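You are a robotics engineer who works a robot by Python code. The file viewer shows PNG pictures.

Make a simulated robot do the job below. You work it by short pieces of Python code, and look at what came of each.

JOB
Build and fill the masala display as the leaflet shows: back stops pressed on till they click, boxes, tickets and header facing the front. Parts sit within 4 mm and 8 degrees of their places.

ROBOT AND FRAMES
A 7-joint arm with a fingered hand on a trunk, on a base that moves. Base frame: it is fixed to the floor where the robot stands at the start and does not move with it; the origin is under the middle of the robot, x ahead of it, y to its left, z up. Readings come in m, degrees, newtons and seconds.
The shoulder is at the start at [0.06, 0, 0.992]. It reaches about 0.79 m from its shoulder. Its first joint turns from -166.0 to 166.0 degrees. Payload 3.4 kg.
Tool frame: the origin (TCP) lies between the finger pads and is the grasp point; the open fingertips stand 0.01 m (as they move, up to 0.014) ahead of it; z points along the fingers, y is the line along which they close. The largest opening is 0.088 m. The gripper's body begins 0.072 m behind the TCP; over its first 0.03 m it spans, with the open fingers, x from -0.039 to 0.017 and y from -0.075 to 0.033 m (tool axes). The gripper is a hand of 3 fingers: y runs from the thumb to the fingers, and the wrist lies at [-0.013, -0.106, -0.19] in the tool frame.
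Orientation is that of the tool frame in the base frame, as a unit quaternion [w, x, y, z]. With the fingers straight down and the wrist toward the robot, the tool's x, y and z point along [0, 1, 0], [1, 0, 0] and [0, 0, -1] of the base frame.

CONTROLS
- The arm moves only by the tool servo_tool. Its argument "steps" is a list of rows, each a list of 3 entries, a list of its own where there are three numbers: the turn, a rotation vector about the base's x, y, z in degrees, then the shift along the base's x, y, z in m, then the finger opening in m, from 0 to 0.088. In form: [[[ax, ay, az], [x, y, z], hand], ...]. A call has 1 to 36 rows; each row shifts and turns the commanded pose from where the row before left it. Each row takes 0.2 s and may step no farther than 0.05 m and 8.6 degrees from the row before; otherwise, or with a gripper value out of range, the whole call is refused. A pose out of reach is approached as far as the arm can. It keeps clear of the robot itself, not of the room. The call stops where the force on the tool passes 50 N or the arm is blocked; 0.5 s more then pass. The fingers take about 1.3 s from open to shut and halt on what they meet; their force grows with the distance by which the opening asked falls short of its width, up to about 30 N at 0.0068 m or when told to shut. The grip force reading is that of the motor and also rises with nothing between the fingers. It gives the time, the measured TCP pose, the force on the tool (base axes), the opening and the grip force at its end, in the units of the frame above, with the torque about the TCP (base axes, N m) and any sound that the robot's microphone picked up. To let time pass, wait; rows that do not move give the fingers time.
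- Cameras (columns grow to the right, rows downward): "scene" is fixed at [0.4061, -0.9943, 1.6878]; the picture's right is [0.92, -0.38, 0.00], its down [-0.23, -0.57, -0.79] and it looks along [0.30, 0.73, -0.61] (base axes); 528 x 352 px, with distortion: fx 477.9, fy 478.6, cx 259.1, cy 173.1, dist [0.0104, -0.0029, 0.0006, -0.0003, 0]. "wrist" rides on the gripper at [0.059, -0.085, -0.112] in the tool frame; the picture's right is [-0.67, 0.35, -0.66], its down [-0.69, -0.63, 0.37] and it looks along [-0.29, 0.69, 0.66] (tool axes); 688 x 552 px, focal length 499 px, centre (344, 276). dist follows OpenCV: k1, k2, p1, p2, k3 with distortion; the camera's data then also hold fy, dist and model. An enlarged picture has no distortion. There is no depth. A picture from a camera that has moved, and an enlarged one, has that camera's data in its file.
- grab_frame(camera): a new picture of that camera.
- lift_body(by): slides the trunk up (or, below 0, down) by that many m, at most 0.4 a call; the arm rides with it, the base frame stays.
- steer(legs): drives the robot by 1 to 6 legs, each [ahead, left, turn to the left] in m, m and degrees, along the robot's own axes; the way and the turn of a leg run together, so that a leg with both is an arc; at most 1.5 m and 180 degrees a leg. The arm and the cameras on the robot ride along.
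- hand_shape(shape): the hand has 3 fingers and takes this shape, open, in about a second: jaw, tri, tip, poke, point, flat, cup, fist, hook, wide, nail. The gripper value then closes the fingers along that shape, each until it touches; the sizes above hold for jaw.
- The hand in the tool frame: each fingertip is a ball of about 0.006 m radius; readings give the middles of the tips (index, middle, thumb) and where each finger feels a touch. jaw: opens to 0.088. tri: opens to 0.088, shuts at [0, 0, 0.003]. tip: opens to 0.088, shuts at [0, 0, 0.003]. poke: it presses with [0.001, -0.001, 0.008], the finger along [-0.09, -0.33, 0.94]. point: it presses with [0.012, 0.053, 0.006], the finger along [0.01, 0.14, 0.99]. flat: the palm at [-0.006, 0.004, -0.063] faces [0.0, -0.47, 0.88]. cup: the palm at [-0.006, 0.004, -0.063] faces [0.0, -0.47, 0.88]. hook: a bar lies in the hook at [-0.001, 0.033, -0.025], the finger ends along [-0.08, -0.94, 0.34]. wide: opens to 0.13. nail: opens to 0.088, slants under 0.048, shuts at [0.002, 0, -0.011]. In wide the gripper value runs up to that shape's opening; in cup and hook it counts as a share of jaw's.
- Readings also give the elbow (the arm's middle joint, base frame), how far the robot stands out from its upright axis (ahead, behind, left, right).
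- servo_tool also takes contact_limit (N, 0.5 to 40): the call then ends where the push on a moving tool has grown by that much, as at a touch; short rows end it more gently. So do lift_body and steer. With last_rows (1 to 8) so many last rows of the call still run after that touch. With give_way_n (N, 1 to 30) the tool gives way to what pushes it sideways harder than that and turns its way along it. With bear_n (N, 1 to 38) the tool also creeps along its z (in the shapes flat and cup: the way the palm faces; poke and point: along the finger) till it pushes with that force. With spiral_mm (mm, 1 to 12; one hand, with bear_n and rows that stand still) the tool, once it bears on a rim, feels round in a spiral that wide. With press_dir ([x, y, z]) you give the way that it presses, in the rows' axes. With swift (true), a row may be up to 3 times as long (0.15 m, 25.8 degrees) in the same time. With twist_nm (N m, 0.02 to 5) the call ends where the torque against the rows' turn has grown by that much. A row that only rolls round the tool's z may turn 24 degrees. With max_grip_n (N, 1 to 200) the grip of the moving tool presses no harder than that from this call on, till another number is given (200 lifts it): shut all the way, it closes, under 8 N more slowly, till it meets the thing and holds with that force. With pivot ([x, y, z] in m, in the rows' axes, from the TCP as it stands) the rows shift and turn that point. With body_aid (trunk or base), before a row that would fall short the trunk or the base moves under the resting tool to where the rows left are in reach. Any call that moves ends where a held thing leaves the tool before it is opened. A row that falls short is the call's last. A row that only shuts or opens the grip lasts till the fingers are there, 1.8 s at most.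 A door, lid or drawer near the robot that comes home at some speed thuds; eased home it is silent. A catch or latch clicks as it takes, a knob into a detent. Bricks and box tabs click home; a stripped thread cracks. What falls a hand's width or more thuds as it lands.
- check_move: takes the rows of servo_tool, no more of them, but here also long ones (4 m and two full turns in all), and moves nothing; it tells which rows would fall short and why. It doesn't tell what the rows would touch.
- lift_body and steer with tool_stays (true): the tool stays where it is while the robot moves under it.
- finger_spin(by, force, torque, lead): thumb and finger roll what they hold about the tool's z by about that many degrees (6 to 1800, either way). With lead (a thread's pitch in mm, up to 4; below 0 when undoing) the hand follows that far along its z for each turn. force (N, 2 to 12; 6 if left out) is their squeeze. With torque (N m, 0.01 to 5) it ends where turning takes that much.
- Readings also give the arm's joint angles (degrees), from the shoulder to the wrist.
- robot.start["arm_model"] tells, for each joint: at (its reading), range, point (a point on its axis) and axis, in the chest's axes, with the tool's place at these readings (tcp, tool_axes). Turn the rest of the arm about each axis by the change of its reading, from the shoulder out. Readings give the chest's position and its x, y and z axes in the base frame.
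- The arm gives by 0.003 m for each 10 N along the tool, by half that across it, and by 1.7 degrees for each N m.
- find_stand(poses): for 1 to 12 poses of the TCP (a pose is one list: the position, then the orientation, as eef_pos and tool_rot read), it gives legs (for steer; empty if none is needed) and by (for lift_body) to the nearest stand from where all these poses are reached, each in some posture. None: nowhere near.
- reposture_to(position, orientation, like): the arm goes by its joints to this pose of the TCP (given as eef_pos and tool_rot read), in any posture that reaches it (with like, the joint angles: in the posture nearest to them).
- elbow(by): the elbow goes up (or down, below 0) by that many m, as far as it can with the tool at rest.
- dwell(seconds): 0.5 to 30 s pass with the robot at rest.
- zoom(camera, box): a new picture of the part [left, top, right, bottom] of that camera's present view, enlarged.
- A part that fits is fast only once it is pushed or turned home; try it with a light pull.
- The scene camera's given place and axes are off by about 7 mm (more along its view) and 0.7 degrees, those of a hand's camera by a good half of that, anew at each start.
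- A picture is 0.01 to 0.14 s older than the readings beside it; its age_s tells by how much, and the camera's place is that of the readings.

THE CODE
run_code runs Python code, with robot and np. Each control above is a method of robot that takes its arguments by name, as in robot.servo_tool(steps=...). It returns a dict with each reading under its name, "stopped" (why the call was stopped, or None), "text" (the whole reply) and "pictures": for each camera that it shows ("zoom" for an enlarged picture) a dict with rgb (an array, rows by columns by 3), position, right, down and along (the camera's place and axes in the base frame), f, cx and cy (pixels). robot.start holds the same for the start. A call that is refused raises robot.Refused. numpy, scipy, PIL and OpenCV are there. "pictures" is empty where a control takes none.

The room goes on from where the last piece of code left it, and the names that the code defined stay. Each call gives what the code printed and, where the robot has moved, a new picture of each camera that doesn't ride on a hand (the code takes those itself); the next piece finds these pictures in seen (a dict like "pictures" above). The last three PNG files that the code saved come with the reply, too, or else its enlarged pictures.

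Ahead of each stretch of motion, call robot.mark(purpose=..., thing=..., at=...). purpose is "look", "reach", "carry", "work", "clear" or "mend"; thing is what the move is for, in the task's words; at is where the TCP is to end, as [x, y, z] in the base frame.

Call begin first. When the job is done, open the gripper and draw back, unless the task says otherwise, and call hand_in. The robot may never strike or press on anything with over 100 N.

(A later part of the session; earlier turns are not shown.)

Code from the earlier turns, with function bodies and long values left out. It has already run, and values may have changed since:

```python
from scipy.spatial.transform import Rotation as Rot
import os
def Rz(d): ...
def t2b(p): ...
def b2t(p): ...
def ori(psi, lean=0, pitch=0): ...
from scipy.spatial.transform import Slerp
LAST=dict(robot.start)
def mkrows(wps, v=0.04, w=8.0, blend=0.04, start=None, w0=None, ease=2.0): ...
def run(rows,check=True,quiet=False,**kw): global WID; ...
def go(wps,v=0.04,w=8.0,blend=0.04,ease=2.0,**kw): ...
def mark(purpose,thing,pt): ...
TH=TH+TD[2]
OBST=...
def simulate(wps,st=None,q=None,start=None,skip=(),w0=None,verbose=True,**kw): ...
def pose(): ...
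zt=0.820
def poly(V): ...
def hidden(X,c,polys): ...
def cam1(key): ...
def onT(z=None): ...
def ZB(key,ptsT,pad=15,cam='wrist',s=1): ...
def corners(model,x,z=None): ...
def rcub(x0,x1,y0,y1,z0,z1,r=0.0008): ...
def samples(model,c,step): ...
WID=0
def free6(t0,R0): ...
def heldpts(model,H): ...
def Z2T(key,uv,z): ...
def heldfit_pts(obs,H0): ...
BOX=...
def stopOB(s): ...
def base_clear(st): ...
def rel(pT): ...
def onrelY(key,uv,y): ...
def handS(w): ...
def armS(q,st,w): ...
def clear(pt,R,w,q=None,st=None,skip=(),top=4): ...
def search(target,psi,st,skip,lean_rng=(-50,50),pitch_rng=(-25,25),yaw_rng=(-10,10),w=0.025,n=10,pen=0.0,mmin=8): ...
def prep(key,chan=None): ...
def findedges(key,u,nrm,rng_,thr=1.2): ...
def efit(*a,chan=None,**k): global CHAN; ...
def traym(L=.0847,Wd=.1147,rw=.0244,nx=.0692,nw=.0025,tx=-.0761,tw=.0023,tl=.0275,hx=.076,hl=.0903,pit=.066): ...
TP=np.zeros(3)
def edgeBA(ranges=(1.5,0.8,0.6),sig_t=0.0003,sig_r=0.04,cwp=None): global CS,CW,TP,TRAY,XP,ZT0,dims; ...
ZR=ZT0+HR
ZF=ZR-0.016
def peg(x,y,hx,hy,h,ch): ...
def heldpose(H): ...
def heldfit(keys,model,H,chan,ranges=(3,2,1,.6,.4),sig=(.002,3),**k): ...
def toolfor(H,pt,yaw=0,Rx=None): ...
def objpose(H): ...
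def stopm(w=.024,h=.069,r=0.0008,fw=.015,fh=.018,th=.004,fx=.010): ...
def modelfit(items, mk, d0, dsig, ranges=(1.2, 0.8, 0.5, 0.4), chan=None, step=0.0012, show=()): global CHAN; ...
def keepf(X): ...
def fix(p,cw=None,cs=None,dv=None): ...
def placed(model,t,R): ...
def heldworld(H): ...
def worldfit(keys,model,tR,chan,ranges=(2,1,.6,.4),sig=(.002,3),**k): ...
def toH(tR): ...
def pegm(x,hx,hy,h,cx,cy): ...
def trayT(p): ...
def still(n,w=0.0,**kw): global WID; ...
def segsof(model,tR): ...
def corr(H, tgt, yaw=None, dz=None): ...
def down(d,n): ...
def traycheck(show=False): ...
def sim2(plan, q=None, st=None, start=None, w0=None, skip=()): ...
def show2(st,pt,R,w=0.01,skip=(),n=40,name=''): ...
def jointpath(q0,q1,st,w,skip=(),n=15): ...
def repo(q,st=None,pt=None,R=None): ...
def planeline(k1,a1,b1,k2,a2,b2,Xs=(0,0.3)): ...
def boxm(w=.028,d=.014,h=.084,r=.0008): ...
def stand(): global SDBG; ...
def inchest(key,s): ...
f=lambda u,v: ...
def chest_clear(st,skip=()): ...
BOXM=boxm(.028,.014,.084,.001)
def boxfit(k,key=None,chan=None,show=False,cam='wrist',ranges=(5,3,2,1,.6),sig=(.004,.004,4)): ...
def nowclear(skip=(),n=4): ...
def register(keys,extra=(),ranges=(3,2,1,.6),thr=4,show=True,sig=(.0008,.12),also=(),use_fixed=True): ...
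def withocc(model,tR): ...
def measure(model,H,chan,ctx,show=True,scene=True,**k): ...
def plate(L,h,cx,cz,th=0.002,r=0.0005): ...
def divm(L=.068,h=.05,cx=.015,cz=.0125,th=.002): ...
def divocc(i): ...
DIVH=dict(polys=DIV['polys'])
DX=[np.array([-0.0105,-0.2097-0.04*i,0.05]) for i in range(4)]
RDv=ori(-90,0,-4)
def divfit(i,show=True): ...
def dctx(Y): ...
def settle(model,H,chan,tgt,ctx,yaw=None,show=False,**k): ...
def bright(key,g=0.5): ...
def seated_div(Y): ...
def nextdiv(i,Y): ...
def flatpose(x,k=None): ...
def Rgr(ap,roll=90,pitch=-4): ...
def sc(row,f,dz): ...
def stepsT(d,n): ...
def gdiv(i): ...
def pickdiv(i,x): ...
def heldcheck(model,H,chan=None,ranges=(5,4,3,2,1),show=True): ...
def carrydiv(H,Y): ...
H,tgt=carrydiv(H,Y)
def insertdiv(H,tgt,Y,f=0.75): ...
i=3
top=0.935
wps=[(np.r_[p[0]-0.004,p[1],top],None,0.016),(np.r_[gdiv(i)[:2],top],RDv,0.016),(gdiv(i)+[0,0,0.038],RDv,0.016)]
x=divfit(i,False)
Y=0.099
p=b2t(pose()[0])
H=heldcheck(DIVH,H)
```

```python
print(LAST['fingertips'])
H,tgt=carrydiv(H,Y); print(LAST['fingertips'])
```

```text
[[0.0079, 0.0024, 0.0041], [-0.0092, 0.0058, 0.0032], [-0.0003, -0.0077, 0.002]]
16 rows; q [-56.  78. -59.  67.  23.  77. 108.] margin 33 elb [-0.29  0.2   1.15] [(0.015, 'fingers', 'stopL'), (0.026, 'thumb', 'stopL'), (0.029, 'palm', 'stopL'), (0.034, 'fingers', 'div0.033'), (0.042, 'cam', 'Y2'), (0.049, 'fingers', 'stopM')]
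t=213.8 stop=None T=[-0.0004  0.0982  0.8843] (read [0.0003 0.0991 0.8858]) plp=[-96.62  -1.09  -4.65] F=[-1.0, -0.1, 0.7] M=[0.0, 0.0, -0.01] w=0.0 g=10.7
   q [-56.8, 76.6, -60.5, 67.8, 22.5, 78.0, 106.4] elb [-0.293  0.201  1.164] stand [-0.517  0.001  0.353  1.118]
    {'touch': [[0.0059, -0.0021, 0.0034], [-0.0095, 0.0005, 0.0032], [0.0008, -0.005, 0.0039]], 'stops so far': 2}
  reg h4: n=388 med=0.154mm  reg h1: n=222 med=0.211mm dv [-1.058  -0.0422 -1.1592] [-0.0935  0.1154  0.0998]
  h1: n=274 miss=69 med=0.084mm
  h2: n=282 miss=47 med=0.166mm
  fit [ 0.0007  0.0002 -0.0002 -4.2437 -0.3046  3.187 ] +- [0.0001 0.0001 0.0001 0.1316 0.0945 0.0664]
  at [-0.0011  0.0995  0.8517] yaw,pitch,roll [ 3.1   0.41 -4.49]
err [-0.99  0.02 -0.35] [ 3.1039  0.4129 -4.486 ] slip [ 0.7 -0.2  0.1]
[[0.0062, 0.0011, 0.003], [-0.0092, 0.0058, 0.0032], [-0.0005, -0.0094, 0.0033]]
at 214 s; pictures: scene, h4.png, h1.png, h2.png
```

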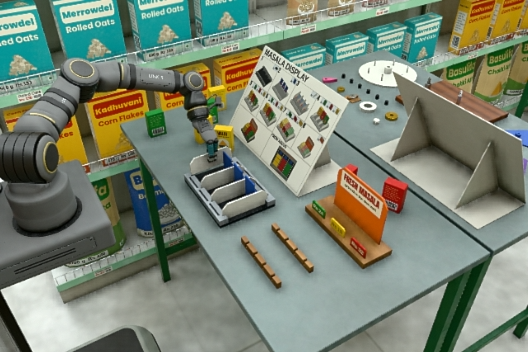

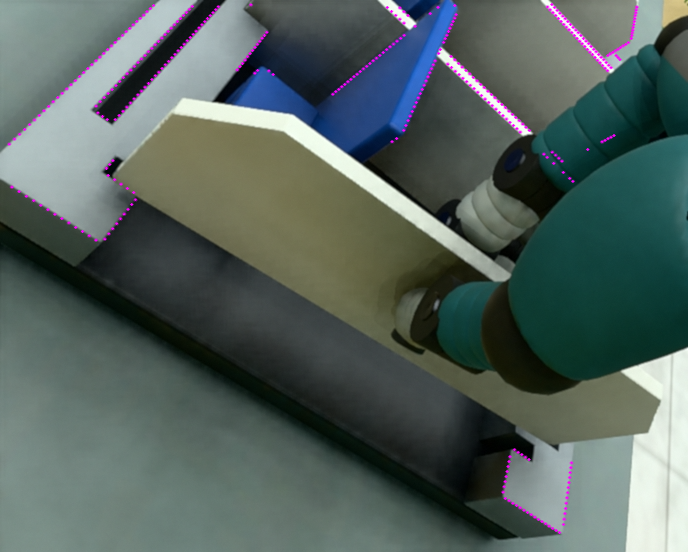

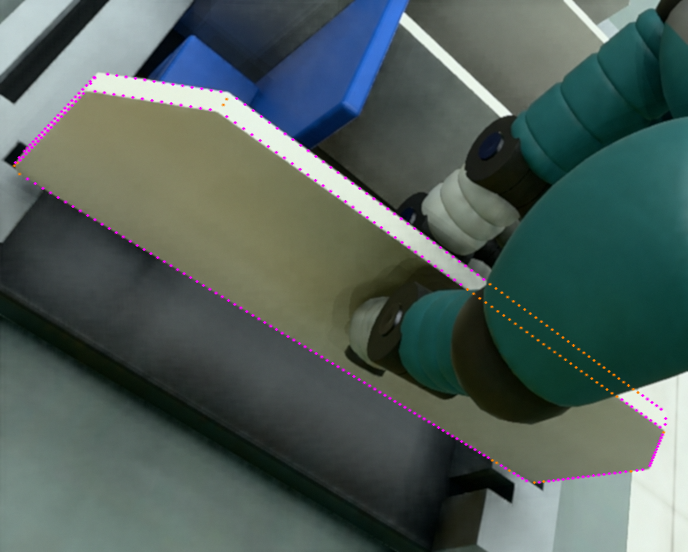

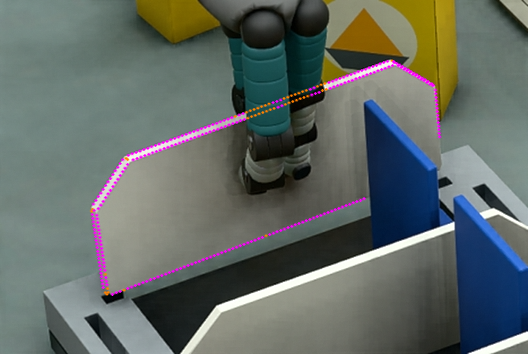

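```python
for k in range(2):
    H2=measure(DIVH,H,None,dctx(Y),ranges=(5,4,3,2,1),show=False); print('err',((objpose(H2)[0]-tgt)*1000).round(2),objpose(H2)[1])
os.remove('h4.png'); os.remove('h2.png')
print(robot.grab_frame(camera='wrist')['text'])
```

```text
reg h4: n=410 med=0.153mm  reg h1: n=274 med=0.175mm dv [-1.1292  0.0889 -1.2158] [-0.0659  0.1334  0.0959]
  h1: n=275 miss=68 med=0.095mm
  h2: n=280 miss=56 med=0.186mm
  fit [0.     0.0001 0.     0.0099 0.0357 0.0146] +- [0.0001 0.0001 0.0001 0.1278 0.1023 0.0688]
  at [-0.0011  0.0996  0.8518] yaw,pitch,roll [ 3.12  0.45 -4.47]
err [-0.96  0.11 -0.32] [ 3.1187  0.4458 -4.4689]
  reg h4: n=410 med=0.152mm  reg h1: n=277 med=0.176mm dv [-1.1105  0.0769 -1.2128] [-0.0686  0.1281  0.0937]
  h1: n=274 miss=69 med=0.096mm
  h2: n=278 miss=58 med=0.184mm
  fit [0.     0.0001 0.     0.0169 0.042  0.0172] +- [0.0001 0.0001 0.0001 0.1287 0.1025 0.0694]
  at [-0.0011  0.0996  0.8518] yaw,pitch,roll [ 3.12  0.45 -4.46]
err [-0.96  0.11 -0.32] [ 3.1212  0.4505 -4.4608]
taken
at 214 s; pictures: h1.png
```

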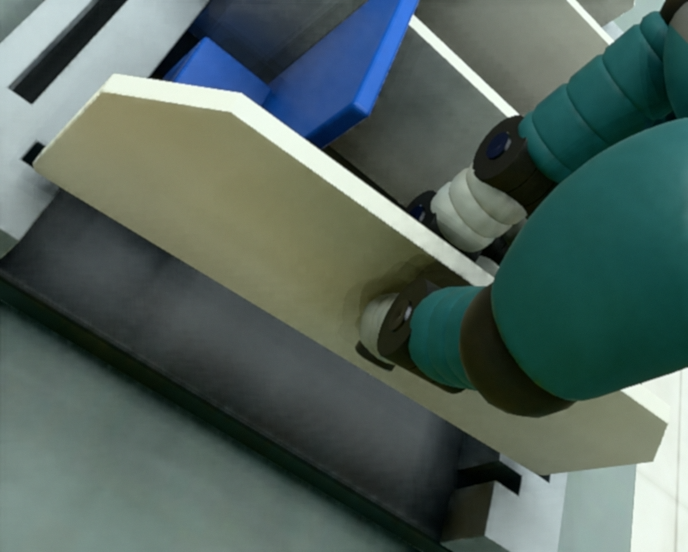

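```python
H=H2
row=corr(H,tgt,dz=-0.001); print(row)
run([[(np.array(row[0])/2).tolist(),(np.array(row[1])/2).tolist(),0]]*2,check=False)
print(LAST['fingertips'])
H2=measure(DIVH,H,None,dctx(Y),ranges=(5,4,3,2,1),show=False); print('err',((objpose(H2)[0]-tgt)*1000).round(2),objpose(H2)[1]); os.remove('h4.png')
```

```text
[[4.469439132605578, 0.36097077539491645, -3.115314330174738], [0.0010323621610139888, -0.0025395846491690632, -0.0012035590010780473], 0.0]
t=214.6 stop=None T=[0.0009 0.0964 0.8837] (read [0.0004 0.0972 0.8848]) plp=[-99.75  -1.24  -0.09] F=[0.0, 0.6, -0.1] M=[0.01, -0.01, 0.0] w=0.0 g=10.8
   q [-55.0, 74.4, -59.4, 69.3, 25.1, 77.2, 106.2] elb [-0.286  0.194  1.172] stand [-0.516  0.002  0.353  1.118]
    {'touch': [[0.0051, -0.0016, 0.0029], [-0.0101, 0.0002, 0.0033], [-0.0004, -0.0055, 0.0029]], 'stops so far': 2}
[[0.005, 0.0011, 0.0037], [-0.0088, 0.0042, 0.0028], [-0.0005, -0.0094, 0.0033]]
  reg h4: n=389 med=0.141mm  reg h1: n=263 med=0.177mm dv [-0.4252  0.1838 -0.1215] [ 0.0013  0.1719 -0.0935]
  h1: n=279 miss=64 med=0.070mm
  h2: n=277 miss=60 med=0.146mm
  fit [-0.0015 -0.0012 -0.0001 -0.2774  0.4329 -1.0319] +- [0.0001 0.0001 0.0001 0.1251 0.0906 0.0594]
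  at [-0.001   0.0994  0.8513] yaw,pitch,roll [-1.04  0.3  -0.16]
err [-0.87 -0.11 -0.78] [-1.0431  0.302  -0.1569]
at 215 s; pictures: scene, h1.png, h2.png
```

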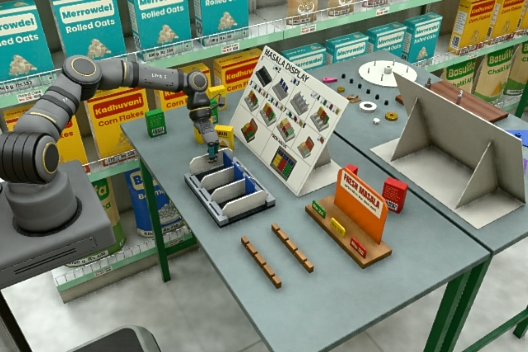

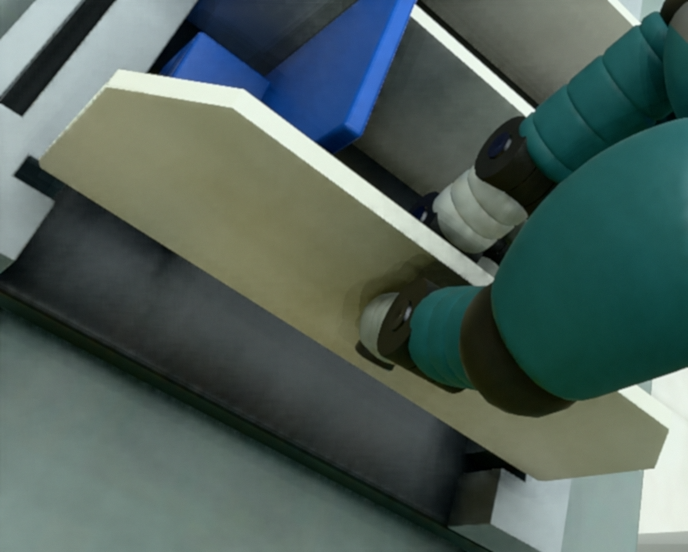

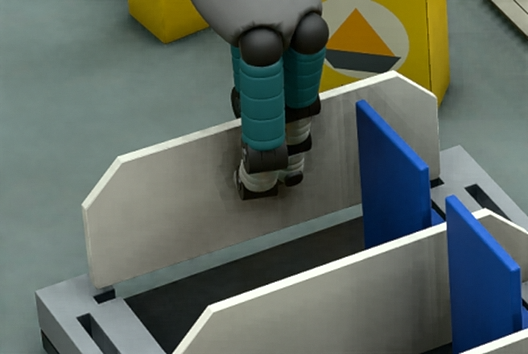

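```python
H=H2
run([sc(corr(H,tgt,dz=0),0.9,-0.0018)],check=False)
print(LAST['fingertips'])
H2=measure(DIVH,H,None,dctx(Y),ranges=(3,2,1),show=False); print('err',((objpose(H2)[0]-tgt)*1000).round(2),objpose(H2)[1]); os.remove('h4.png'); os.remove('h2.png')
```

```text
t=215.1 stop=None T=[0.0001 0.0952 0.8829] (read [0.001  0.0969 0.8807]) plp=[-98.76  -1.56  -0.05] F=[0.2, -0.1, -0.7] M=[0.0, 0.03, 0.02] w=0.0 g=10.9
   q [-55.2, 74.4, -59.3, 69.8, 25.0, 76.3, 105.6] elb [-0.288  0.196  1.174] stand [-0.517  0.002  0.35   1.118]
    {'touch': [[0.0047, -0.0018, 0.0033], [-0.0094, 0.0, 0.0022], [-0.0007, -0.0056, 0.0023]], 'stops so far': 2}
[[0.005, 0.0011, 0.0037], [-0.0088, 0.0042, 0.0028], [-0.0005, -0.0094, 0.0033]]
  reg h4: n=410 med=0.161mm  reg h1: n=249 med=0.208mm dv [-1.6246  0.4743 -0.2541] [-0.0336  0.1522  0.2472]
  h1: n=271 miss=72 med=0.072mm
  h2: n=270 miss=67 med=0.154mm
  fit [ 0.0009  0.0008 -0.001  -0.0619 -0.1963 -0.2961] +- [0.0001 0.0001 0.0001 0.1248 0.0966 0.061 ]
  at [-0.001   0.0988  0.8495] yaw,pitch,roll [-0.35  0.43 -0.16]
err [-0.86 -0.66 -2.59] [-0.3478  0.43   -0.1564]
at 215 s; pictures: scene, h1.png
```

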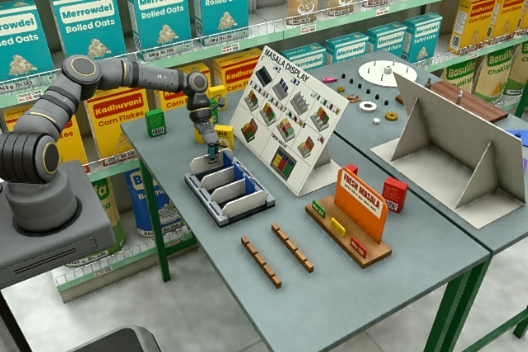

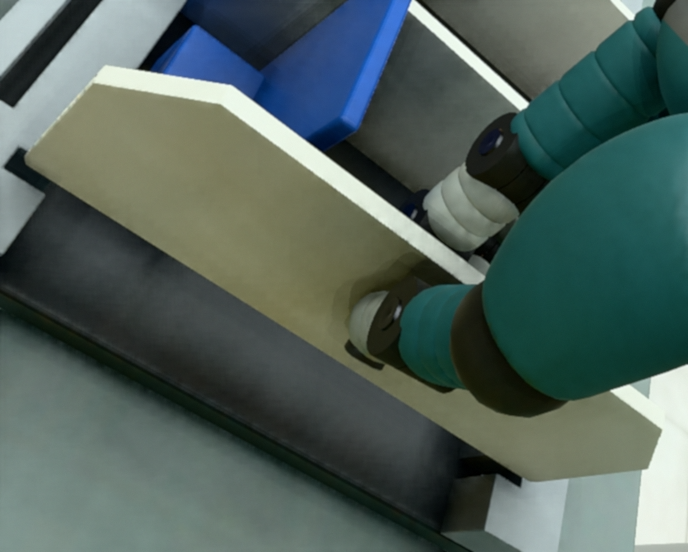

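```python
H=H2
rows=[sc(corr(H,tgt,dz=0),0.8,-0.0002)]+down(0.008,4)
run(rows,check=False,contact_limit=4)
H2=measure(DIVH,H,None,dctx(Y),ranges=(4,3,2,1),show=False); print('err',((objpose(H2)[0]-trayT((0,Y,ZF)))*1000).round(2),objpose(H2)[1]); os.remove('h4.png')
```

```text
t=216.5 stop=None T=[0.001  0.0962 0.8742] (read [0.0016 0.0978 0.8741]) plp=[-98.23  -0.76   0.08] F=[-0.4, -0.3, -0.6] M=[-0.04, 0.0, 0.02] w=0.0 g=11.2
   q [-55.4, 75.0, -58.9, 70.4, 25.3, 74.5, 105.9] elb [-0.284  0.194  1.165] stand [-0.517  0.002  0.35   1.118]
    {'touch': [[0.0051, -0.0021, 0.0026], [-0.0102, 0.0003, 0.0025], [0.0005, -0.0052, 0.0033]], 'stops so far': 2}
  reg h4: n=353 med=0.158mm  reg h1: n=227 med=0.177mm dv [-1.6294  0.0835 -0.0245] [0.0118 0.2569 0.1188]
  h1: n=260 miss=62 med=0.099mm
  h2: n=237 miss=64 med=0.112mm
  fit [-0.     -0.0006  0.0003  0.0598  0.0639 -0.0215] +- [0.0001 0.0001 0.0001 0.1201 0.0977 0.0673]
  at [0.0003 0.0992 0.8411] yaw,pitch,roll [ 0.16 -0.33 -0.08]
err [ 0.39 -0.27  9.97] [ 0.1571 -0.3303 -0.0765]
at 216 s; pictures: scene, h1.png, h2.png
```

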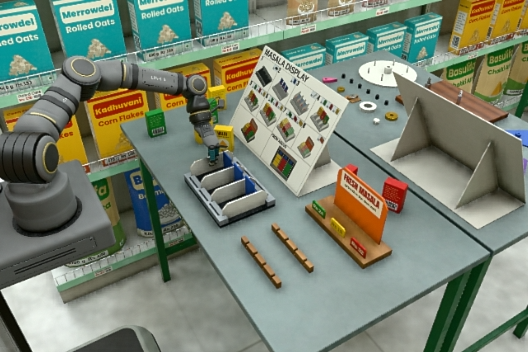

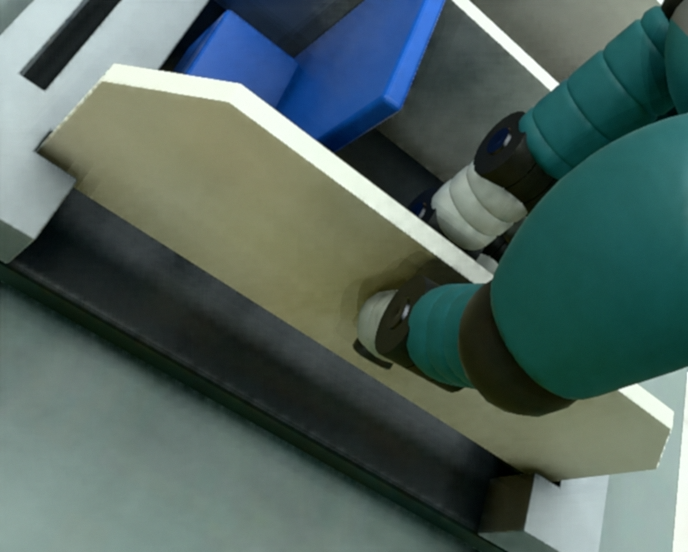

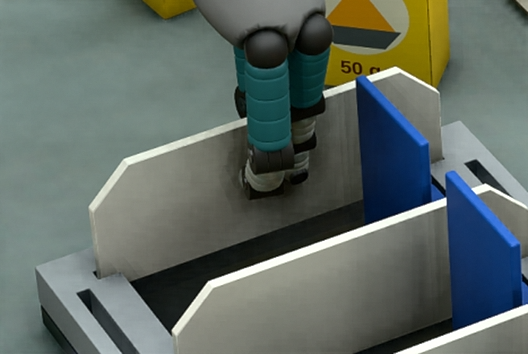

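```python
H=H2
run(stepsT([-0.0003,0,-0.0108],4),check=False,contact_limit=7)
H2=measure(DIVH,H,None,dctx(Y),ranges=(4,3,2,1),show=False); print('err',((objpose(H2)[0]-trayT((0,Y,ZF)))*1000).round(2),objpose(H2)[1]); os.remove('h4.png'); os.remove('h1.png')
ZB('now',np.array([[-0.12,0.12,0.82],[0.4,0.5,0.91],[-0.12,0.5,0.91],[0.4,0.12,0.82]]),5,cam='scene',s=2)
```

```text
t=217.7 stop=None T=[0.0016 0.0973 0.8637] (read [0.0024 0.0984 0.8629]) plp=[-98.3   -0.58   0.27] F=[-1.3, -1.2, 3.4] M=[0.04, 0.01, 0.01] w=0.0 g=11.3
   q [-54.9, 76.3, -58.1, 69.4, 25.6, 73.9, 106.6] elb [-0.285  0.194  1.162] stand [-0.517  0.002  0.35   1.118]
    {'touch': [[0.0048, -0.0016, 0.0036], [-0.0099, 0.0003, 0.0023], [0.0002, -0.0056, 0.0021]], 'stops so far': 2}
  reg h4: n=319 med=0.145mm  reg h1: n=188 med=0.154mm dv [-1.876   0.3742 -0.0156] [0.1095 0.3968 0.0097]
  h1: n=239 miss=61 med=0.081mm
  h2: n=171 miss=57 med=0.133mm
  fit [-0.0004 -0.0004  0.0003 -0.1654  0.3488 -0.0189] +- [0.0001 0.0001 0.0001 0.1319 0.112  0.0768]
  at [0.0005 0.1001 0.8309] yaw,pitch,roll [ 0.07 -0.17 -0.02]
err [ 0.64  0.59 -0.16] [ 0.0719 -0.1656 -0.0233]
at 218 s; pictures: scene, h2.png, now.png
```

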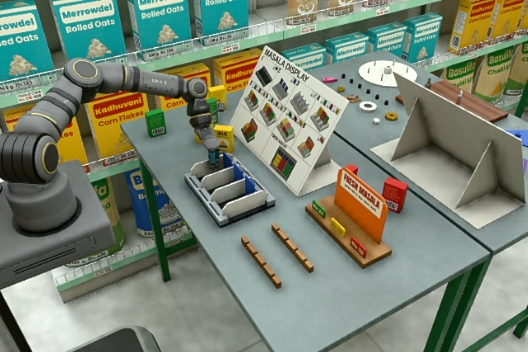

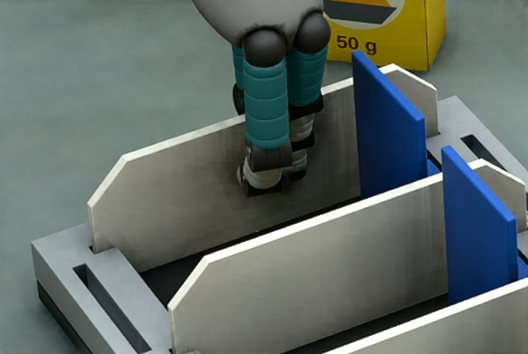

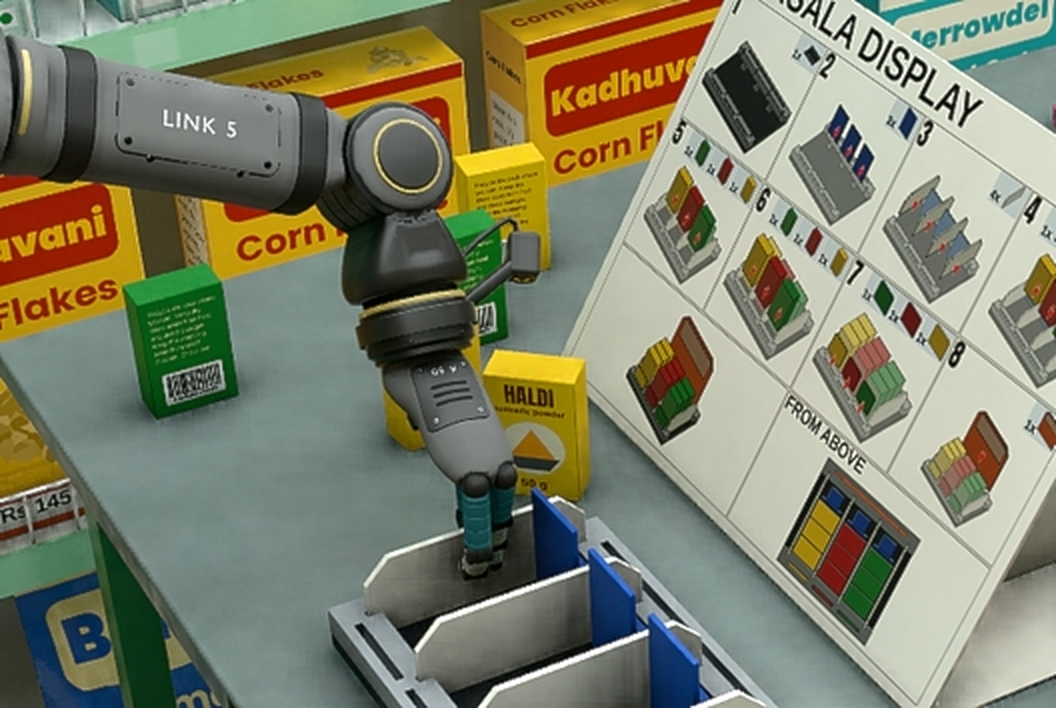

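```python
seated_div(0.099)
OBST.pop('chest',None)
print([ (np.array(p_['V']).min(0),np.array(p_['V']).max(0),p_.get('r')) for p_ in BOXM['polys']], {k:v for k,v in BOXM.items() if k!='polys'})
def boxgrip(b,psi,depth=0.014,lean=0,pitch=-1.5,fwd=0.0):
    # b: (X,Y,front normal); TCP pose for a grip with tool y at heading psi
    R=ori(psi,lean,pitch); Rt=Rz(-TH)@R
    f=np.array([np.cos(np.radians(b[2])),np.sin(np.radians(b[2])),0])
    c=np.array([b[0],b[1],zt+0.084-depth])+f*fwd     # middle between the tips
    return c-Rt@np.array([-0.002,0,0.0025]),R
def Hof(b,g,R):
    t=t2b(g); return R.T@(t2b([b[0],b[1],zt])-t),R.T@Rz(TH+b[2])
ROWX=[0.015,-0.0145,-0.044]; LANE={'Y':0.066,'R':0.0,'G':-0.066}
def boxplan(k,psi,row,depth=0.014,lean=0,pitch=-1.5,fwd=0.0,wopen=0.078,drop=0.0,via=(),zc=1.0,b=None):
    b=BOX[k] if b is None else b; g,R=boxgrip(b,psi,depth,lean,pitch,fwd); H=Hof(b,g,R)
    pt,R2=toolfor(H,trayT((ROWX[row],LANE[k[0]],ZF+drop)),180+TP[2])
    return g,R,pt,R2
def turnwps(R0,R1,dpsi):
    # orientations along a yaw of dpsi (deg, signed) from R0 to R1
    Rr=Rz(-dpsi)@R1; sl=Slerp([0,1],Rot.from_matrix(np.array([R0,Rr])))
    return lambda t:Rz(dpsi*t)@sl(t).as_matrix()
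st=stand(); q=np.array(LAST['joint angles']); cur=pose(); p=b2t(cur[0])
g,R,pt,R2=boxplan('Y2',-42,0)
q,cur=simulate([(np.r_[p[:2],0.925],None,0.016),(g+[0,0,0.06],R,0.078),(g,R,0.078)],st=st,q=q,start=cur,w0=0.016,skip=['table','div0.099','tray'],blend=0.02)
q,cur=simulate([(np.r_[g[:2],0.99],R,0.056),(np.r_[pt[:2],0.99],R2,0.056),(pt,R2,0.056)],st=st,q=q,start=cur,w0=0.056,skip=['table','Y2'],blend=0.02)
p=pt
g,R,pt,R2=boxplan('G1',-0.4,0)
q,cur=simulate([(np.r_[p[:2],0.96],None,0.066),(g+[0,0,0.06],R,0.078),(g,R,0.078)],st=st,q=q,start=cur,w0=0.066,skip=['table','Y2'],blend=0.02)
q,cur=simulate([(np.r_[g[:2],1.0],R,0.056),(np.r_[pt[:2],1.0],R2,0.056),(pt,R2,0.056)],st=st,q=q,start=cur,w0=0.056,skip=['table','G1','Y2'],blend=0.02)
qG,cG=q,cur
```

```text
[(array([-0.013, -0.027,  0.001]), array([0.013, 0.027, 0.083]), 0.001)] {}
12 rows; q [-56.  73. -53.  61.  17.  49.  70.] margin 38 elb [-0.29  0.2   1.17] [(0.01, 'fingers', 'Y2'), (0.01, 'thumb', 'Y2'), (0.017, 'fingers', 'stopL'), (0.028, 'thumb', 'stopL'), (0.03, 'fingers', 'div0.033'), (0.032, 'thumb', 'Y1')]
13 rows; q [-56.  71. -61.  75.  21.  69.  97.] margin 39 elb [-0.29  0.19  1.19] [(0.005, 'fingers', 'stopM'), (0.007, 'fingers', 'stopL'), (0.011, 'thumb', 'div0.099'), (0.011, 'thumb', 'stopL'), (0.012, 'fingers', 'div0.033'), (0.04, 'thumb', 'Y1')]
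17 rows; q [-83.  61. -46.  81.   9.  29.  57.] margin 43 elb [-0.41  0.24  1.22] [(0.007, 'fingers', 'stopM'), (0.01, 'fingers', 'G1'), (0.01, 'thumb', 'G1'), (0.013, 'fingers', 'stopL'), (0.015, 'thumb', 'stopL'), (0.02, 'thumb', 'div0.099')]
19 rows; q [  31.   58.   18.   67.   22.   72. -119.] margin 34 elb [-0.25 -0.11  1.23] [(0.005, 'fingers', 'stopM'), (0.007, 'fingers', 'stopR'), (0.011, 'thumb', 'div-0.099'), (0.012, 'fingers', 'div-0.033'), (0.015, 'thumb', 'stopR'), (0.047, 'thumb', 'tray')]
at 218 s; pictures: none, as the robot has not moved
```

```python
k='Y2'
g,R,pt,R2=boxplan(k,BOX[k][2]+90-360,0,fwd=0.002)
p=b2t(pose()[0])
mark('clear','divider',np.r_[p[:2],0.925])
run([[[0,0,0],[0,0,0],0.016]],quiet=True)
wps=[(np.r_[p[0]-0.003,p[1],0.935],None,0.024),(g+[-0.01,-0.015,0.055],R,0.078),(g+[0,0,0.036],R,0.078)]
simulate(wps,skip=['table','div0.099','tray'],blend=0.02)
mark('reach','yellow box',g); go(wps,blend=0.02,v=0.03)
x=boxfit(k,show=True); print(x, LAST['fingertips'])
traycheck()
```

```text
12 rows; q [-57.  68. -54.  64.  15.  50.  67.] margin 36 elb [-0.3  0.2  1.2] [(0.017, 'fingers', 'stopL'), (0.019, 'thumb', 'Y2'), (0.021, 'fingers', 'Y2'), (0.029, 'thumb', 'stopL'), (0.03, 'fingers', 'div0.033'), (0.035, 'palm', 'stopL')]
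t=222.3 stop=None T=[0.0872 0.1964 0.9294] (read [0.0876 0.1966 0.9287]) plp=[-41.18  -0.05  -1.11] F=[0.1, 0.4, 0.9] M=[0.02, 0.01, 0.0] w=0.0789 g=0.1
   q [-56.9, 67.8, -53.8, 64.1, 15.2, 49.8, 67.3] elb [-0.297  0.195  1.199] stand [-0.517  0.001  0.35   1.118]
    {'stops so far': 2}
  bY2: n=278 miss=43 med=0.107mm
  fit [  0.0887   0.1965 227.5053] +- [0.     0.0001 0.0805]
[  0.0887   0.1965 227.5053] [[0.005, 0.0449, 0.0039], [-0.0092, 0.0452, 0.0033], [0.0001, -0.0444, 0.0032]]
  tr: n=772 miss=35 med=0.076mm
  fit [-0.0001  0.0005  0.0681] +- [0.     0.0001 0.0274]
at 222 s; pictures: scene, bY2.png
```

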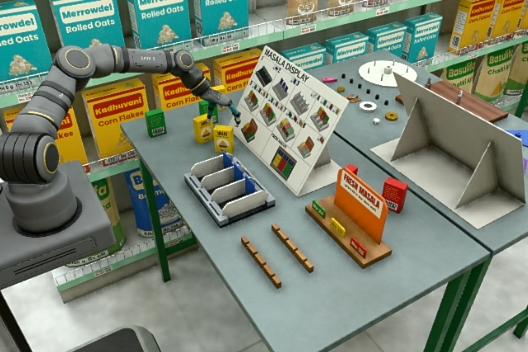

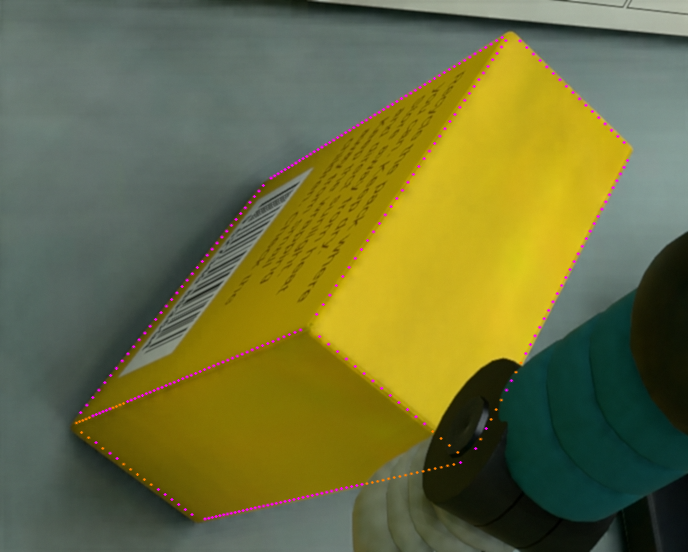

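```python
CH={'G':'green','Y':'yellow','R':'red'}; NM={'G':'green box','Y':'yellow box','R':'red box'}
def gripbox(k,psi,wpre=0.066,N=8,**kw):
    g,R=boxgrip(BOX[k],psi,**kw)
    mark('reach',NM[k[0]],g)
    rows=mkrows([(g+[0,0,0.008],R,WID),(g,R,wpre)],v=0.016,ease=1,blend=0.002)+[[[0,0,0],[0,0,0],0.0]]
    run(rows,max_grip_n=N); print('  tips',LAST['fingertips'],'touch',LAST.get('touch'))
    H=toH((t2b([BOX[k][0],BOX[k][1],zt]),Rz(TH+BOX[k][2])))
    ZB('h1',heldpts(BOXM,H),pad=25); ZB('h2',heldpts(BOXM,H),pad=8,cam='scene')
    tR=worldfit(['h1'],BOXM,heldworld(H),CH[k[0]],ranges=(4,3,2,1),show=True)
    OBST.pop(k,None); return toH(tR)
H=gripbox('Y2',BOX['Y2'][2]+90-360,fwd=0.002); print(H[0])
```

```text
t=224.7 stop=None T=[0.0898 0.1963 0.8893] (read [0.0902 0.1963 0.89  ]) plp=[-42.1   -0.11  -1.76] F=[0.1, -0.8, 0.7] M=[0.01, -0.01, 0.01] w=0.0582 g=8.2
   q [-55.7, 73.0, -52.8, 61.7, 15.7, 48.0, 70.9] elb [-0.293  0.201  1.175] stand [-0.517  0.001  0.35   1.118]
    {'touch': [None, [-0.0084, 0.031, 0.0029], [0.0007, -0.0252, 0.0035]], 'stops so far': 2}
  tips [[0.0058, 0.04, 0.0047], [-0.0088, 0.0335, 0.0031], [0.0007, -0.0293, 0.0011]] touch [None, [-0.0084, 0.031, 0.0029], [0.0007, -0.0252, 0.0035]]
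  h1: n=239 miss=82 med=0.075mm
  fit [ 0.0029 -0.0014 -0.0008  0.7509  0.831  -1.7754] +- [0.0002 0.0002 0.0004 0.1971 0.1909 0.1341]
  at [0.0913 0.1947 0.8192] yaw,pitch,roll [-134.27    0.15   -1.11]
[-0.0001  0.      0.0701]
at 225 s; pictures: scene, h2.png, h1.png
```

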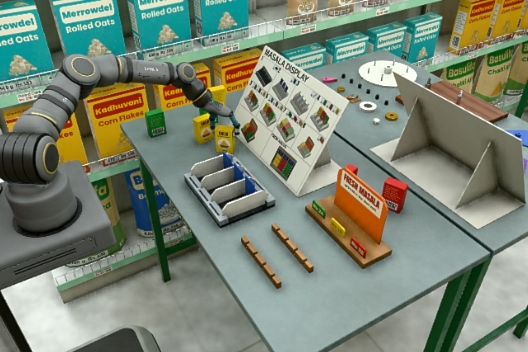

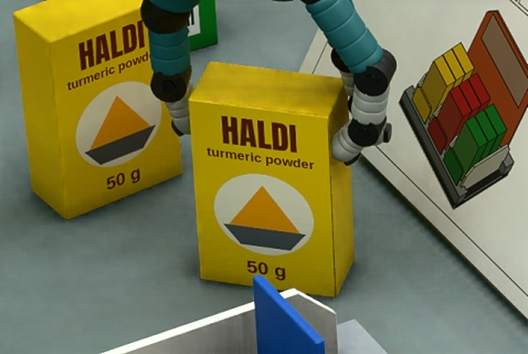

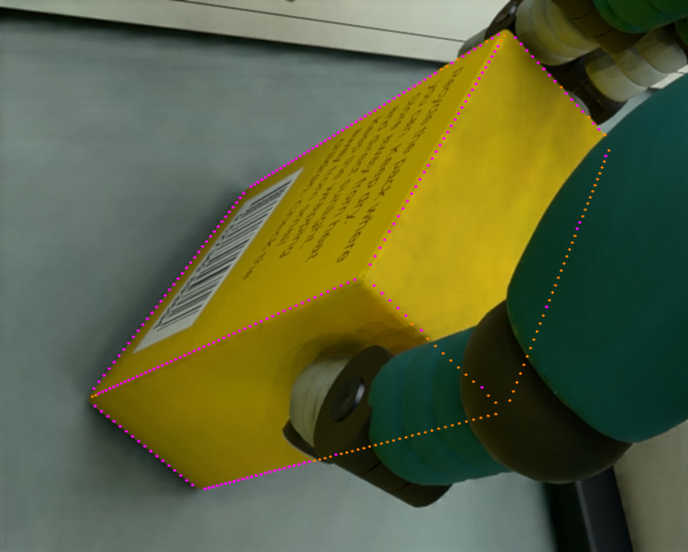

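```python
still(3,0.0)
print(LAST.get('touch'))
```

```text
t=225.5 stop=None T=[0.09   0.1963 0.8892] (read [0.0903 0.1962 0.8899]) plp=[-42.09  -0.11  -1.78] F=[0.4, 0.1, 1.0] M=[0.0, -0.04, -0.01] w=0.0569 g=7.7
   q [-55.7, 73.1, -52.8, 61.7, 15.7, 48.0, 70.9] elb [-0.293  0.201  1.175] stand [-0.516  0.002  0.35   1.118]
    {'mean force': [0.46, -0.28, -0.16], 'touch': [None, [-0.0095, 0.0301, 0.0035], [0.0008, -0.0262, 0.002]], 'stops so far': 2}
   tips [[0.0057, 0.0392, 0.0044], [-0.0108, 0.0331, 0.004], [0.0007, -0.0297, 0.0019]]
[None, [-0.0095, 0.0301, 0.0035], [0.0008, -0.0262, 0.002]]
at 226 s; pictures: scene
```

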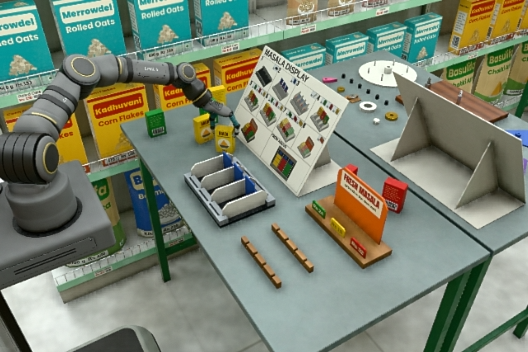

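```python
ZB('h2',[np.array([0.112,0.175,0.885])+d for d in ([-.02,-.02,-.012],[.02,.02,.035],[.02,-.02,0],[-.02,.02,0.03])],pad=3,cam='scene',s=2)
ZB('h1',[np.array([0.112,0.175,0.885])+d for d in ([-.02,-.02,-.012],[.02,.02,.035],[.02,-.02,0],[-.02,.02,0.03])],pad=10)
print(LAST['text'])
```

```text
time_s: 225.5
eef_pos: [0.7594, 0.2067, 0.8899]
tool_rot: [0.014, 0.88, 0.475, 0.007]
contact_force: [0.4, 0.1, 1.0]
mean force: [0.46, -0.28, -0.16]
moment: [0.0, -0.04, -0.01]
width: 0.0569
grasp_force: 7.7
shape: jaw
fingertips: [[0.0057, 0.0392, 0.0044], [-0.0108, 0.0331, 0.004], [0.0007, -0.0297, 0.0019]]
touch: [-, [-0.0095, 0.0301, 0.0035], [0.0008, -0.0262, 0.002]]
joint angles: [-55.7, 73.1, -52.8, 61.7, 15.7, 48.0, 70.9]
elbow: [0.3802, 0.1524, 1.175]
joints allow a turn about the tool's z of: [20.0, -130.0]
trunk travel left (down, up): [-0.592, -0.002]
robot x, y, heading: [0.189, -0.079, 9.2]
stands out: [0.649, 0.27, 0.327, 0.272]
chest position: [0.1897, -0.0772, 1.1178]
chest axes: [[0.9874, 0.1585, 0.0], [-0.1585, 0.9874, -0.0012], [-0.0002, 0.0012, 1.0]]
stops so far: 2
at 226 s; pictures: h2.png, h1.png
```

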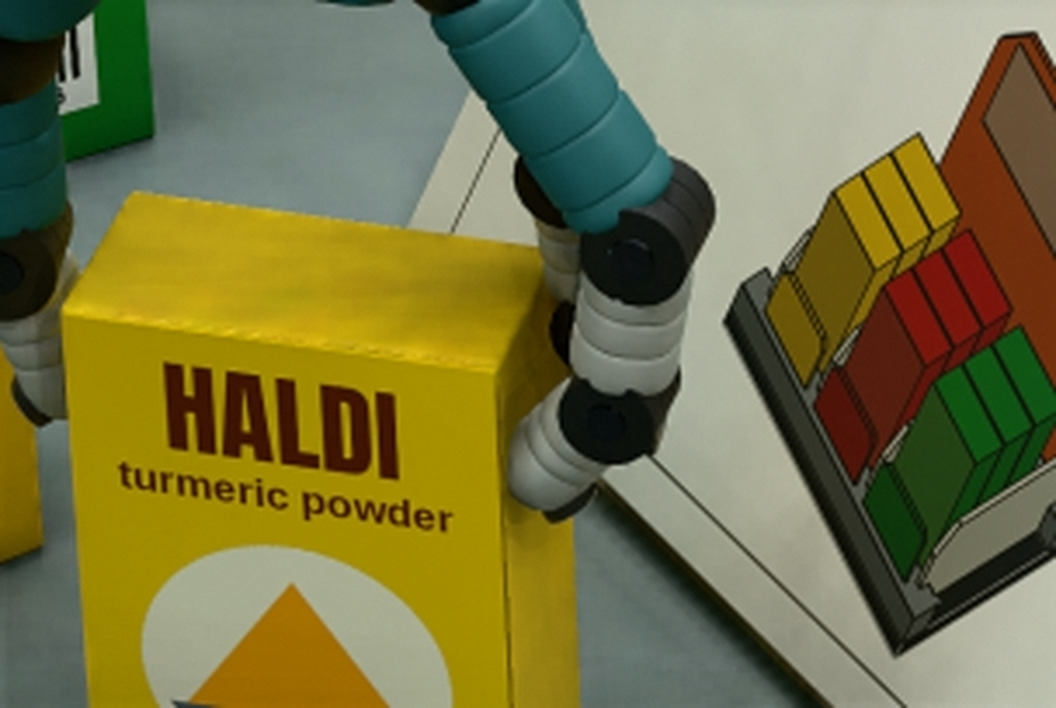

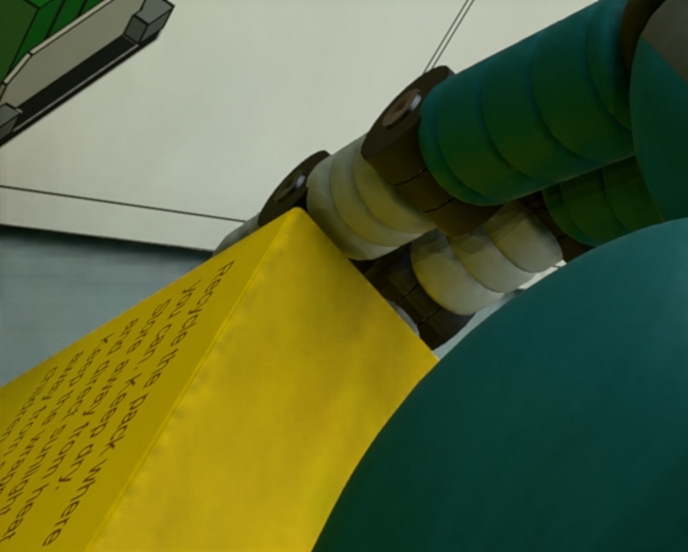

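```python
o,e=objpose(H); BOX['Y2']=(o[0],o[1],e[0]%360)
t,R=pose(); d=R[:,0]*0.003; d[2]=0
mark('mend','yellow box',b2t(t+d))
run([[[0,0,0],[0,0,0],0.074],[[0,0,0],d.tolist(),0.074],[[0,0,0],[0,0,0],0.074],[[0,0,0],[0,0,0],0.0]],max_grip_n=9)
print('  tips',LAST['fingertips'],'touch',LAST.get('touch'))
H=toH((t2b([BOX['Y2'][0],BOX['Y2'][1],zt]),Rz(TH+BOX['Y2'][2])))
H=heldcheck(BOXM,H,'yellow'); print(H[0])
```

```text
t=228.7 stop=None T=[0.0905 0.1988 0.8899] (read [0.093 0.199 0.889]) plp=[-42.17  -0.06  -1.67] F=[-0.1, 0.2, -0.2] M=[-0.03, 0.0, 0.01] w=0.0533 g=9.2
   q [-55.3, 73.5, -52.8, 60.6, 15.7, 48.5, 71.1] elb [-0.289  0.197  1.172] stand [-0.517  0.002  0.353  1.118]
    {'mean force': [-0.09, -0.02, -0.15], 'touch': [[0.0054, 0.0296, 0.0029], [-0.0086, 0.0281, 0.0031], [-0.0008, -0.0276, 0.002]], 'stops so far': 2}
  tips [[0.0045, 0.0331, 0.0047], [-0.0089, 0.0316, 0.0027], [-0.0008, -0.0314, 0.0026]] touch [[0.0054, 0.0296, 0.0029], [-0.0086, 0.0281, 0.0031], [-0.0008, -0.0276, 0.002]]
  h1: n=230 miss=91 med=0.138mm
  h2: n=272 miss=49 med=0.258mm
  fit [-0.0018 -0.0001 -0.0001 -0.5308  0.0015 -1.0429] +- [0.0001 0.0002 0.0001 0.1436 0.1083 0.1278]
  at [0.0897 0.1949 0.8199] yaw,pitch,roll [-135.31   -0.43    0.31]
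  slip mm (tool) [-1.1 -1.5  0.1] turn [-0.3 -0.5  1. ]
[-0.0034 -0.      0.07  ]
at 229 s; pictures: scene, h1.png, h2.png
```

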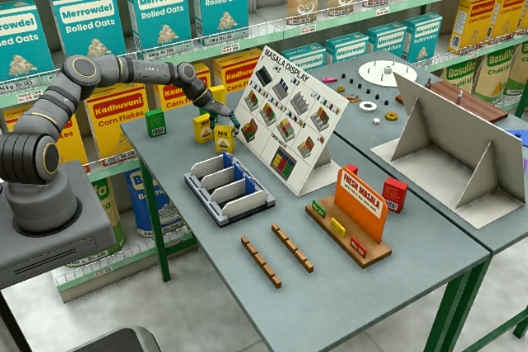

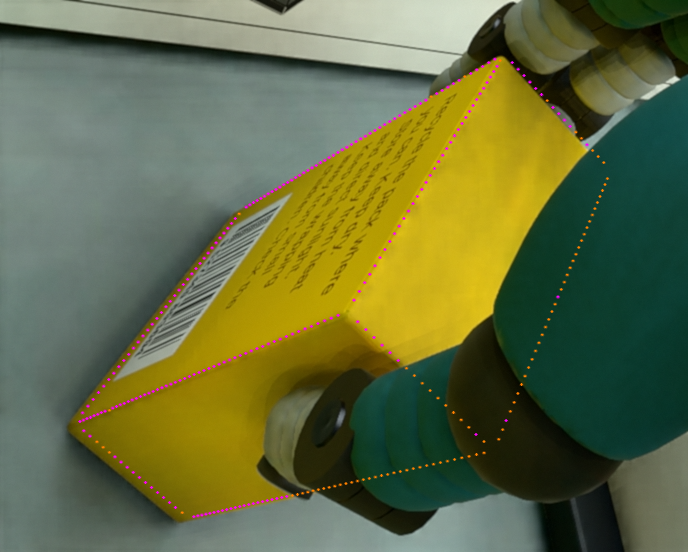

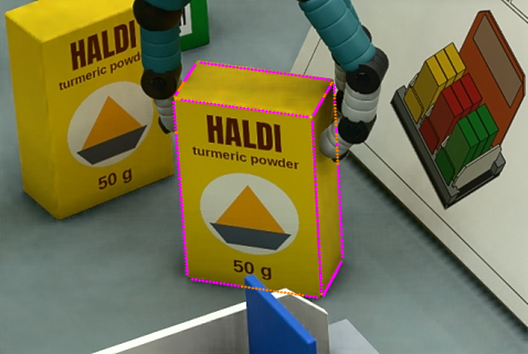

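```python
def bctx(tgt): return [(tgt[0]+a,tgt[1]+b,z) for a in (-0.04,0.05) for b in (-0.05,0.05) for z in (ZR,0.9)]
def boxtgt(k,row,z): return trayT((ROWX[row],LANE[k[0]],z))
def hovercheck(k,H,tgt,show=True,ranges=(5,4,3,2,1)):
    H2=measure(BOXM,H,CH[k[0]],bctx(tgt),ranges=ranges,show=show); o,e=objpose(H2)
    print('err',((o-tgt)*1000).round(2),'yaw',round(e[0]%360-180,2),'pitch,roll',e[1:].round(2),'slip',((H2[0]-H[0])*1000).round(1)); return H2
k='Y2'; row=0
tgt=boxtgt(k,row,0.908); pt,R2=toolfor(H,tgt,180+TP[2]); p=b2t(pose()[0])
wps=[(np.r_[p[:2],0.995],None,0),(np.r_[pt[:2],0.995],R2,0),(pt,R2,0)]
simulate([(a,b,0.054) for a,b,c in wps],w0=0.054,skip=['table'],blend=0.03)
mark('carry',NM[k[0]],pt-[0,0,0.077])
go(wps,v=0.03,blend=0.03,ease=2.5); print(LAST.get('touch'))
H=hovercheck(k,H,tgt)
```

```text
11 rows; q [-59.  62. -65.  78.  16.  71.  91.] margin 43 elb [-0.31  0.19  1.23] [(0.041, 'thumb', 'Y1'), (0.06, 'fingers', 'leaflet'), (0.067, 'fingers', 'stopL'), (0.068, 'fingers', 'stopM'), (0.068, 'thumb', 'stopL'), (0.071, 'fingers', 'rib1')]
t=231.9 stop=None T=[0.0177 0.0674 0.9792] (read [0.0186 0.0675 0.9793]) plp=[-87.     0.47  -1.96] F=[-0.2, 1.1, -0.7] M=[-0.04, 0.04, 0.01] w=0.0517 g=9.2
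   q [-59.0, 62.4, -65.7, 77.3, 16.3, 71.6, 91.6] elb [-0.31   0.189  1.225] stand [-0.517  0.002  0.35   1.118]
    {'touch': [[0.0053, 0.0277, 0.0029], [-0.0091, 0.0265, 0.003], [0.0001, -0.0276, 0.0031]], 'stops so far': 2}
[[0.0053, 0.0277, 0.0029], [-0.0091, 0.0265, 0.003], [0.0001, -0.0276, 0.0031]]
  reg h4: n=1206 med=0.153mm  reg h1: n=436 med=0.160mm dv [-0.2282 -0.3154  0.6007] [-0.0289 -0.0406 -0.0235]
  h1: n=238 miss=83 med=0.162mm
  h2: n=244 miss=77 med=0.135mm
  fit [ 0.0006  0.002  -0.0001  0.7458 -0.109  -0.6976] +- [0.0001 0.0001 0.0001 0.1614 0.08   0.0915]
  at [0.0159 0.0668 0.9091] yaw,pitch,roll [179.17   0.33  -0.15]
err [1.01 0.3  1.11] yaw -0.83 pitch,roll [ 0.33 -0.15] slip [ 1.  -1.8  0. ]
at 232 s; pictures: scene, h4.png, h1.png, h2.png
```

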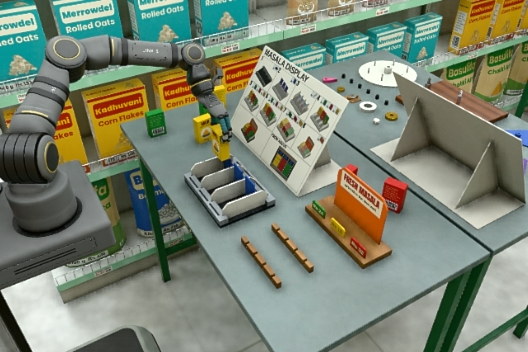

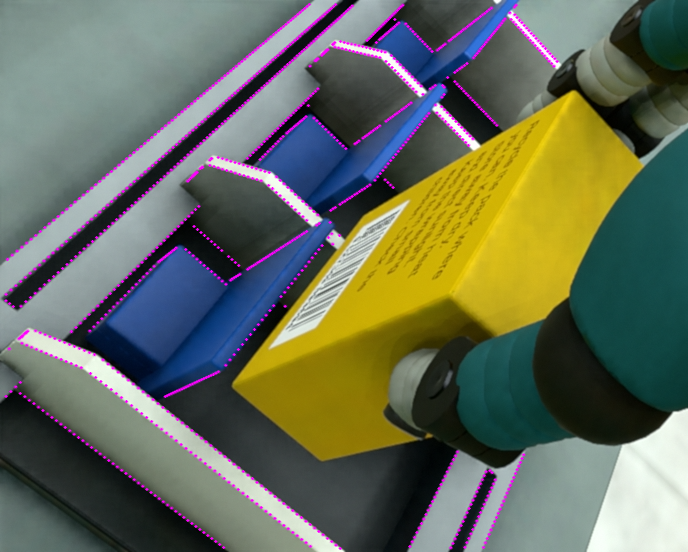

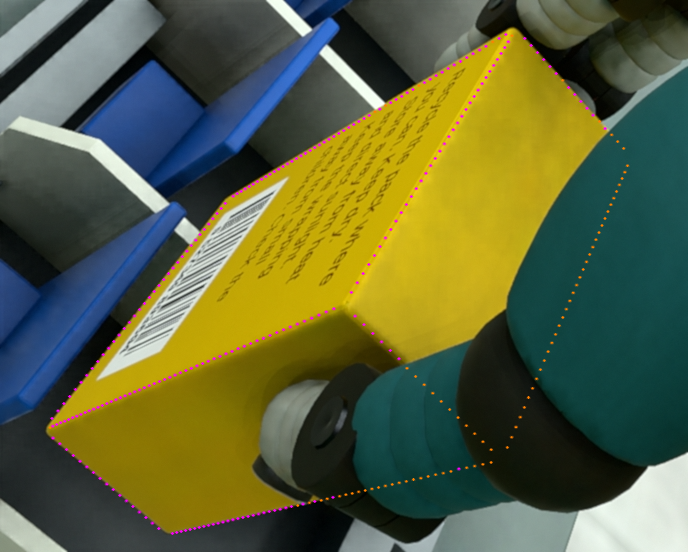

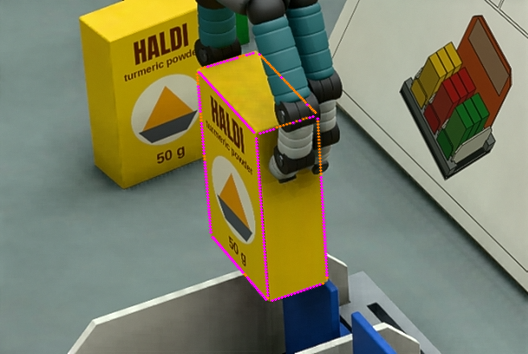

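```python
def lowerbox(k,H,row,drop=0.0,lim=3.0,dxy=(0,0),show=False):
    o,_=objpose(H); tg=boxtgt(k,row,ZF+drop)+[dxy[0],dxy[1],0]
    D=o[2]-tg[2]+(0.001 if drop==0 else 0)
    rows=[sc(corr(H,tg,yaw=180+TP[2],dz=0),0.9,-0.002)]; n=int(np.ceil((D-0.002)/0.005))
    rows+=down(D-0.002,n)
    run(rows,contact_limit=lim)
    return hovercheck(k,H,tg,show=show,ranges=(3,2,1))
H=lowerbox(k,H,row)
```

```text
t=235.9 stop=None T=[0.0175 0.067  0.9024] (read [0.0173 0.0682 0.9014]) plp=[-86.47   0.05  -1.74] F=[0.2, 0.5, 0.6] M=[-0.01, 0.03, 0.02] w=0.0517 g=9.2
   q [-56.8, 69.6, -60.1, 77.9, 19.3, 64.5, 95.0] elb [-0.292  0.195  1.191] stand [-0.517  0.002  0.35   1.118]
    {'touch': [[0.0058, 0.0286, 0.0041], [-0.0092, 0.0274, 0.0027], [0.0006, -0.0276, 0.0027]], 'stops so far': 2}
  reg h4: n=1044 med=0.138mm  reg h1: n=358 med=0.166mm dv [-1.5188  0.1406  0.8845] [-0.0526  0.134  -0.0382]
  h1: n=88 miss=79 med=0.245mm
  h2: n=133 miss=70 med=0.115mm
  fit [-0.0002  0.0008 -0.0004  0.0525  0.0704  0.1556] +- [0.0002 0.0006 0.0001 0.3405 0.1607 0.1565]
  at [0.0152 0.0673 0.8319] yaw,pitch,roll [179.84  -0.16  -0.4 ]
err [0.29 0.86 0.8 ] yaw -0.16 pitch,roll [-0.16 -0.4 ] slip [ 0.  -0.8  0.4]
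at 236 s; pictures: scene, h1.png, h4.png, h2.png
```

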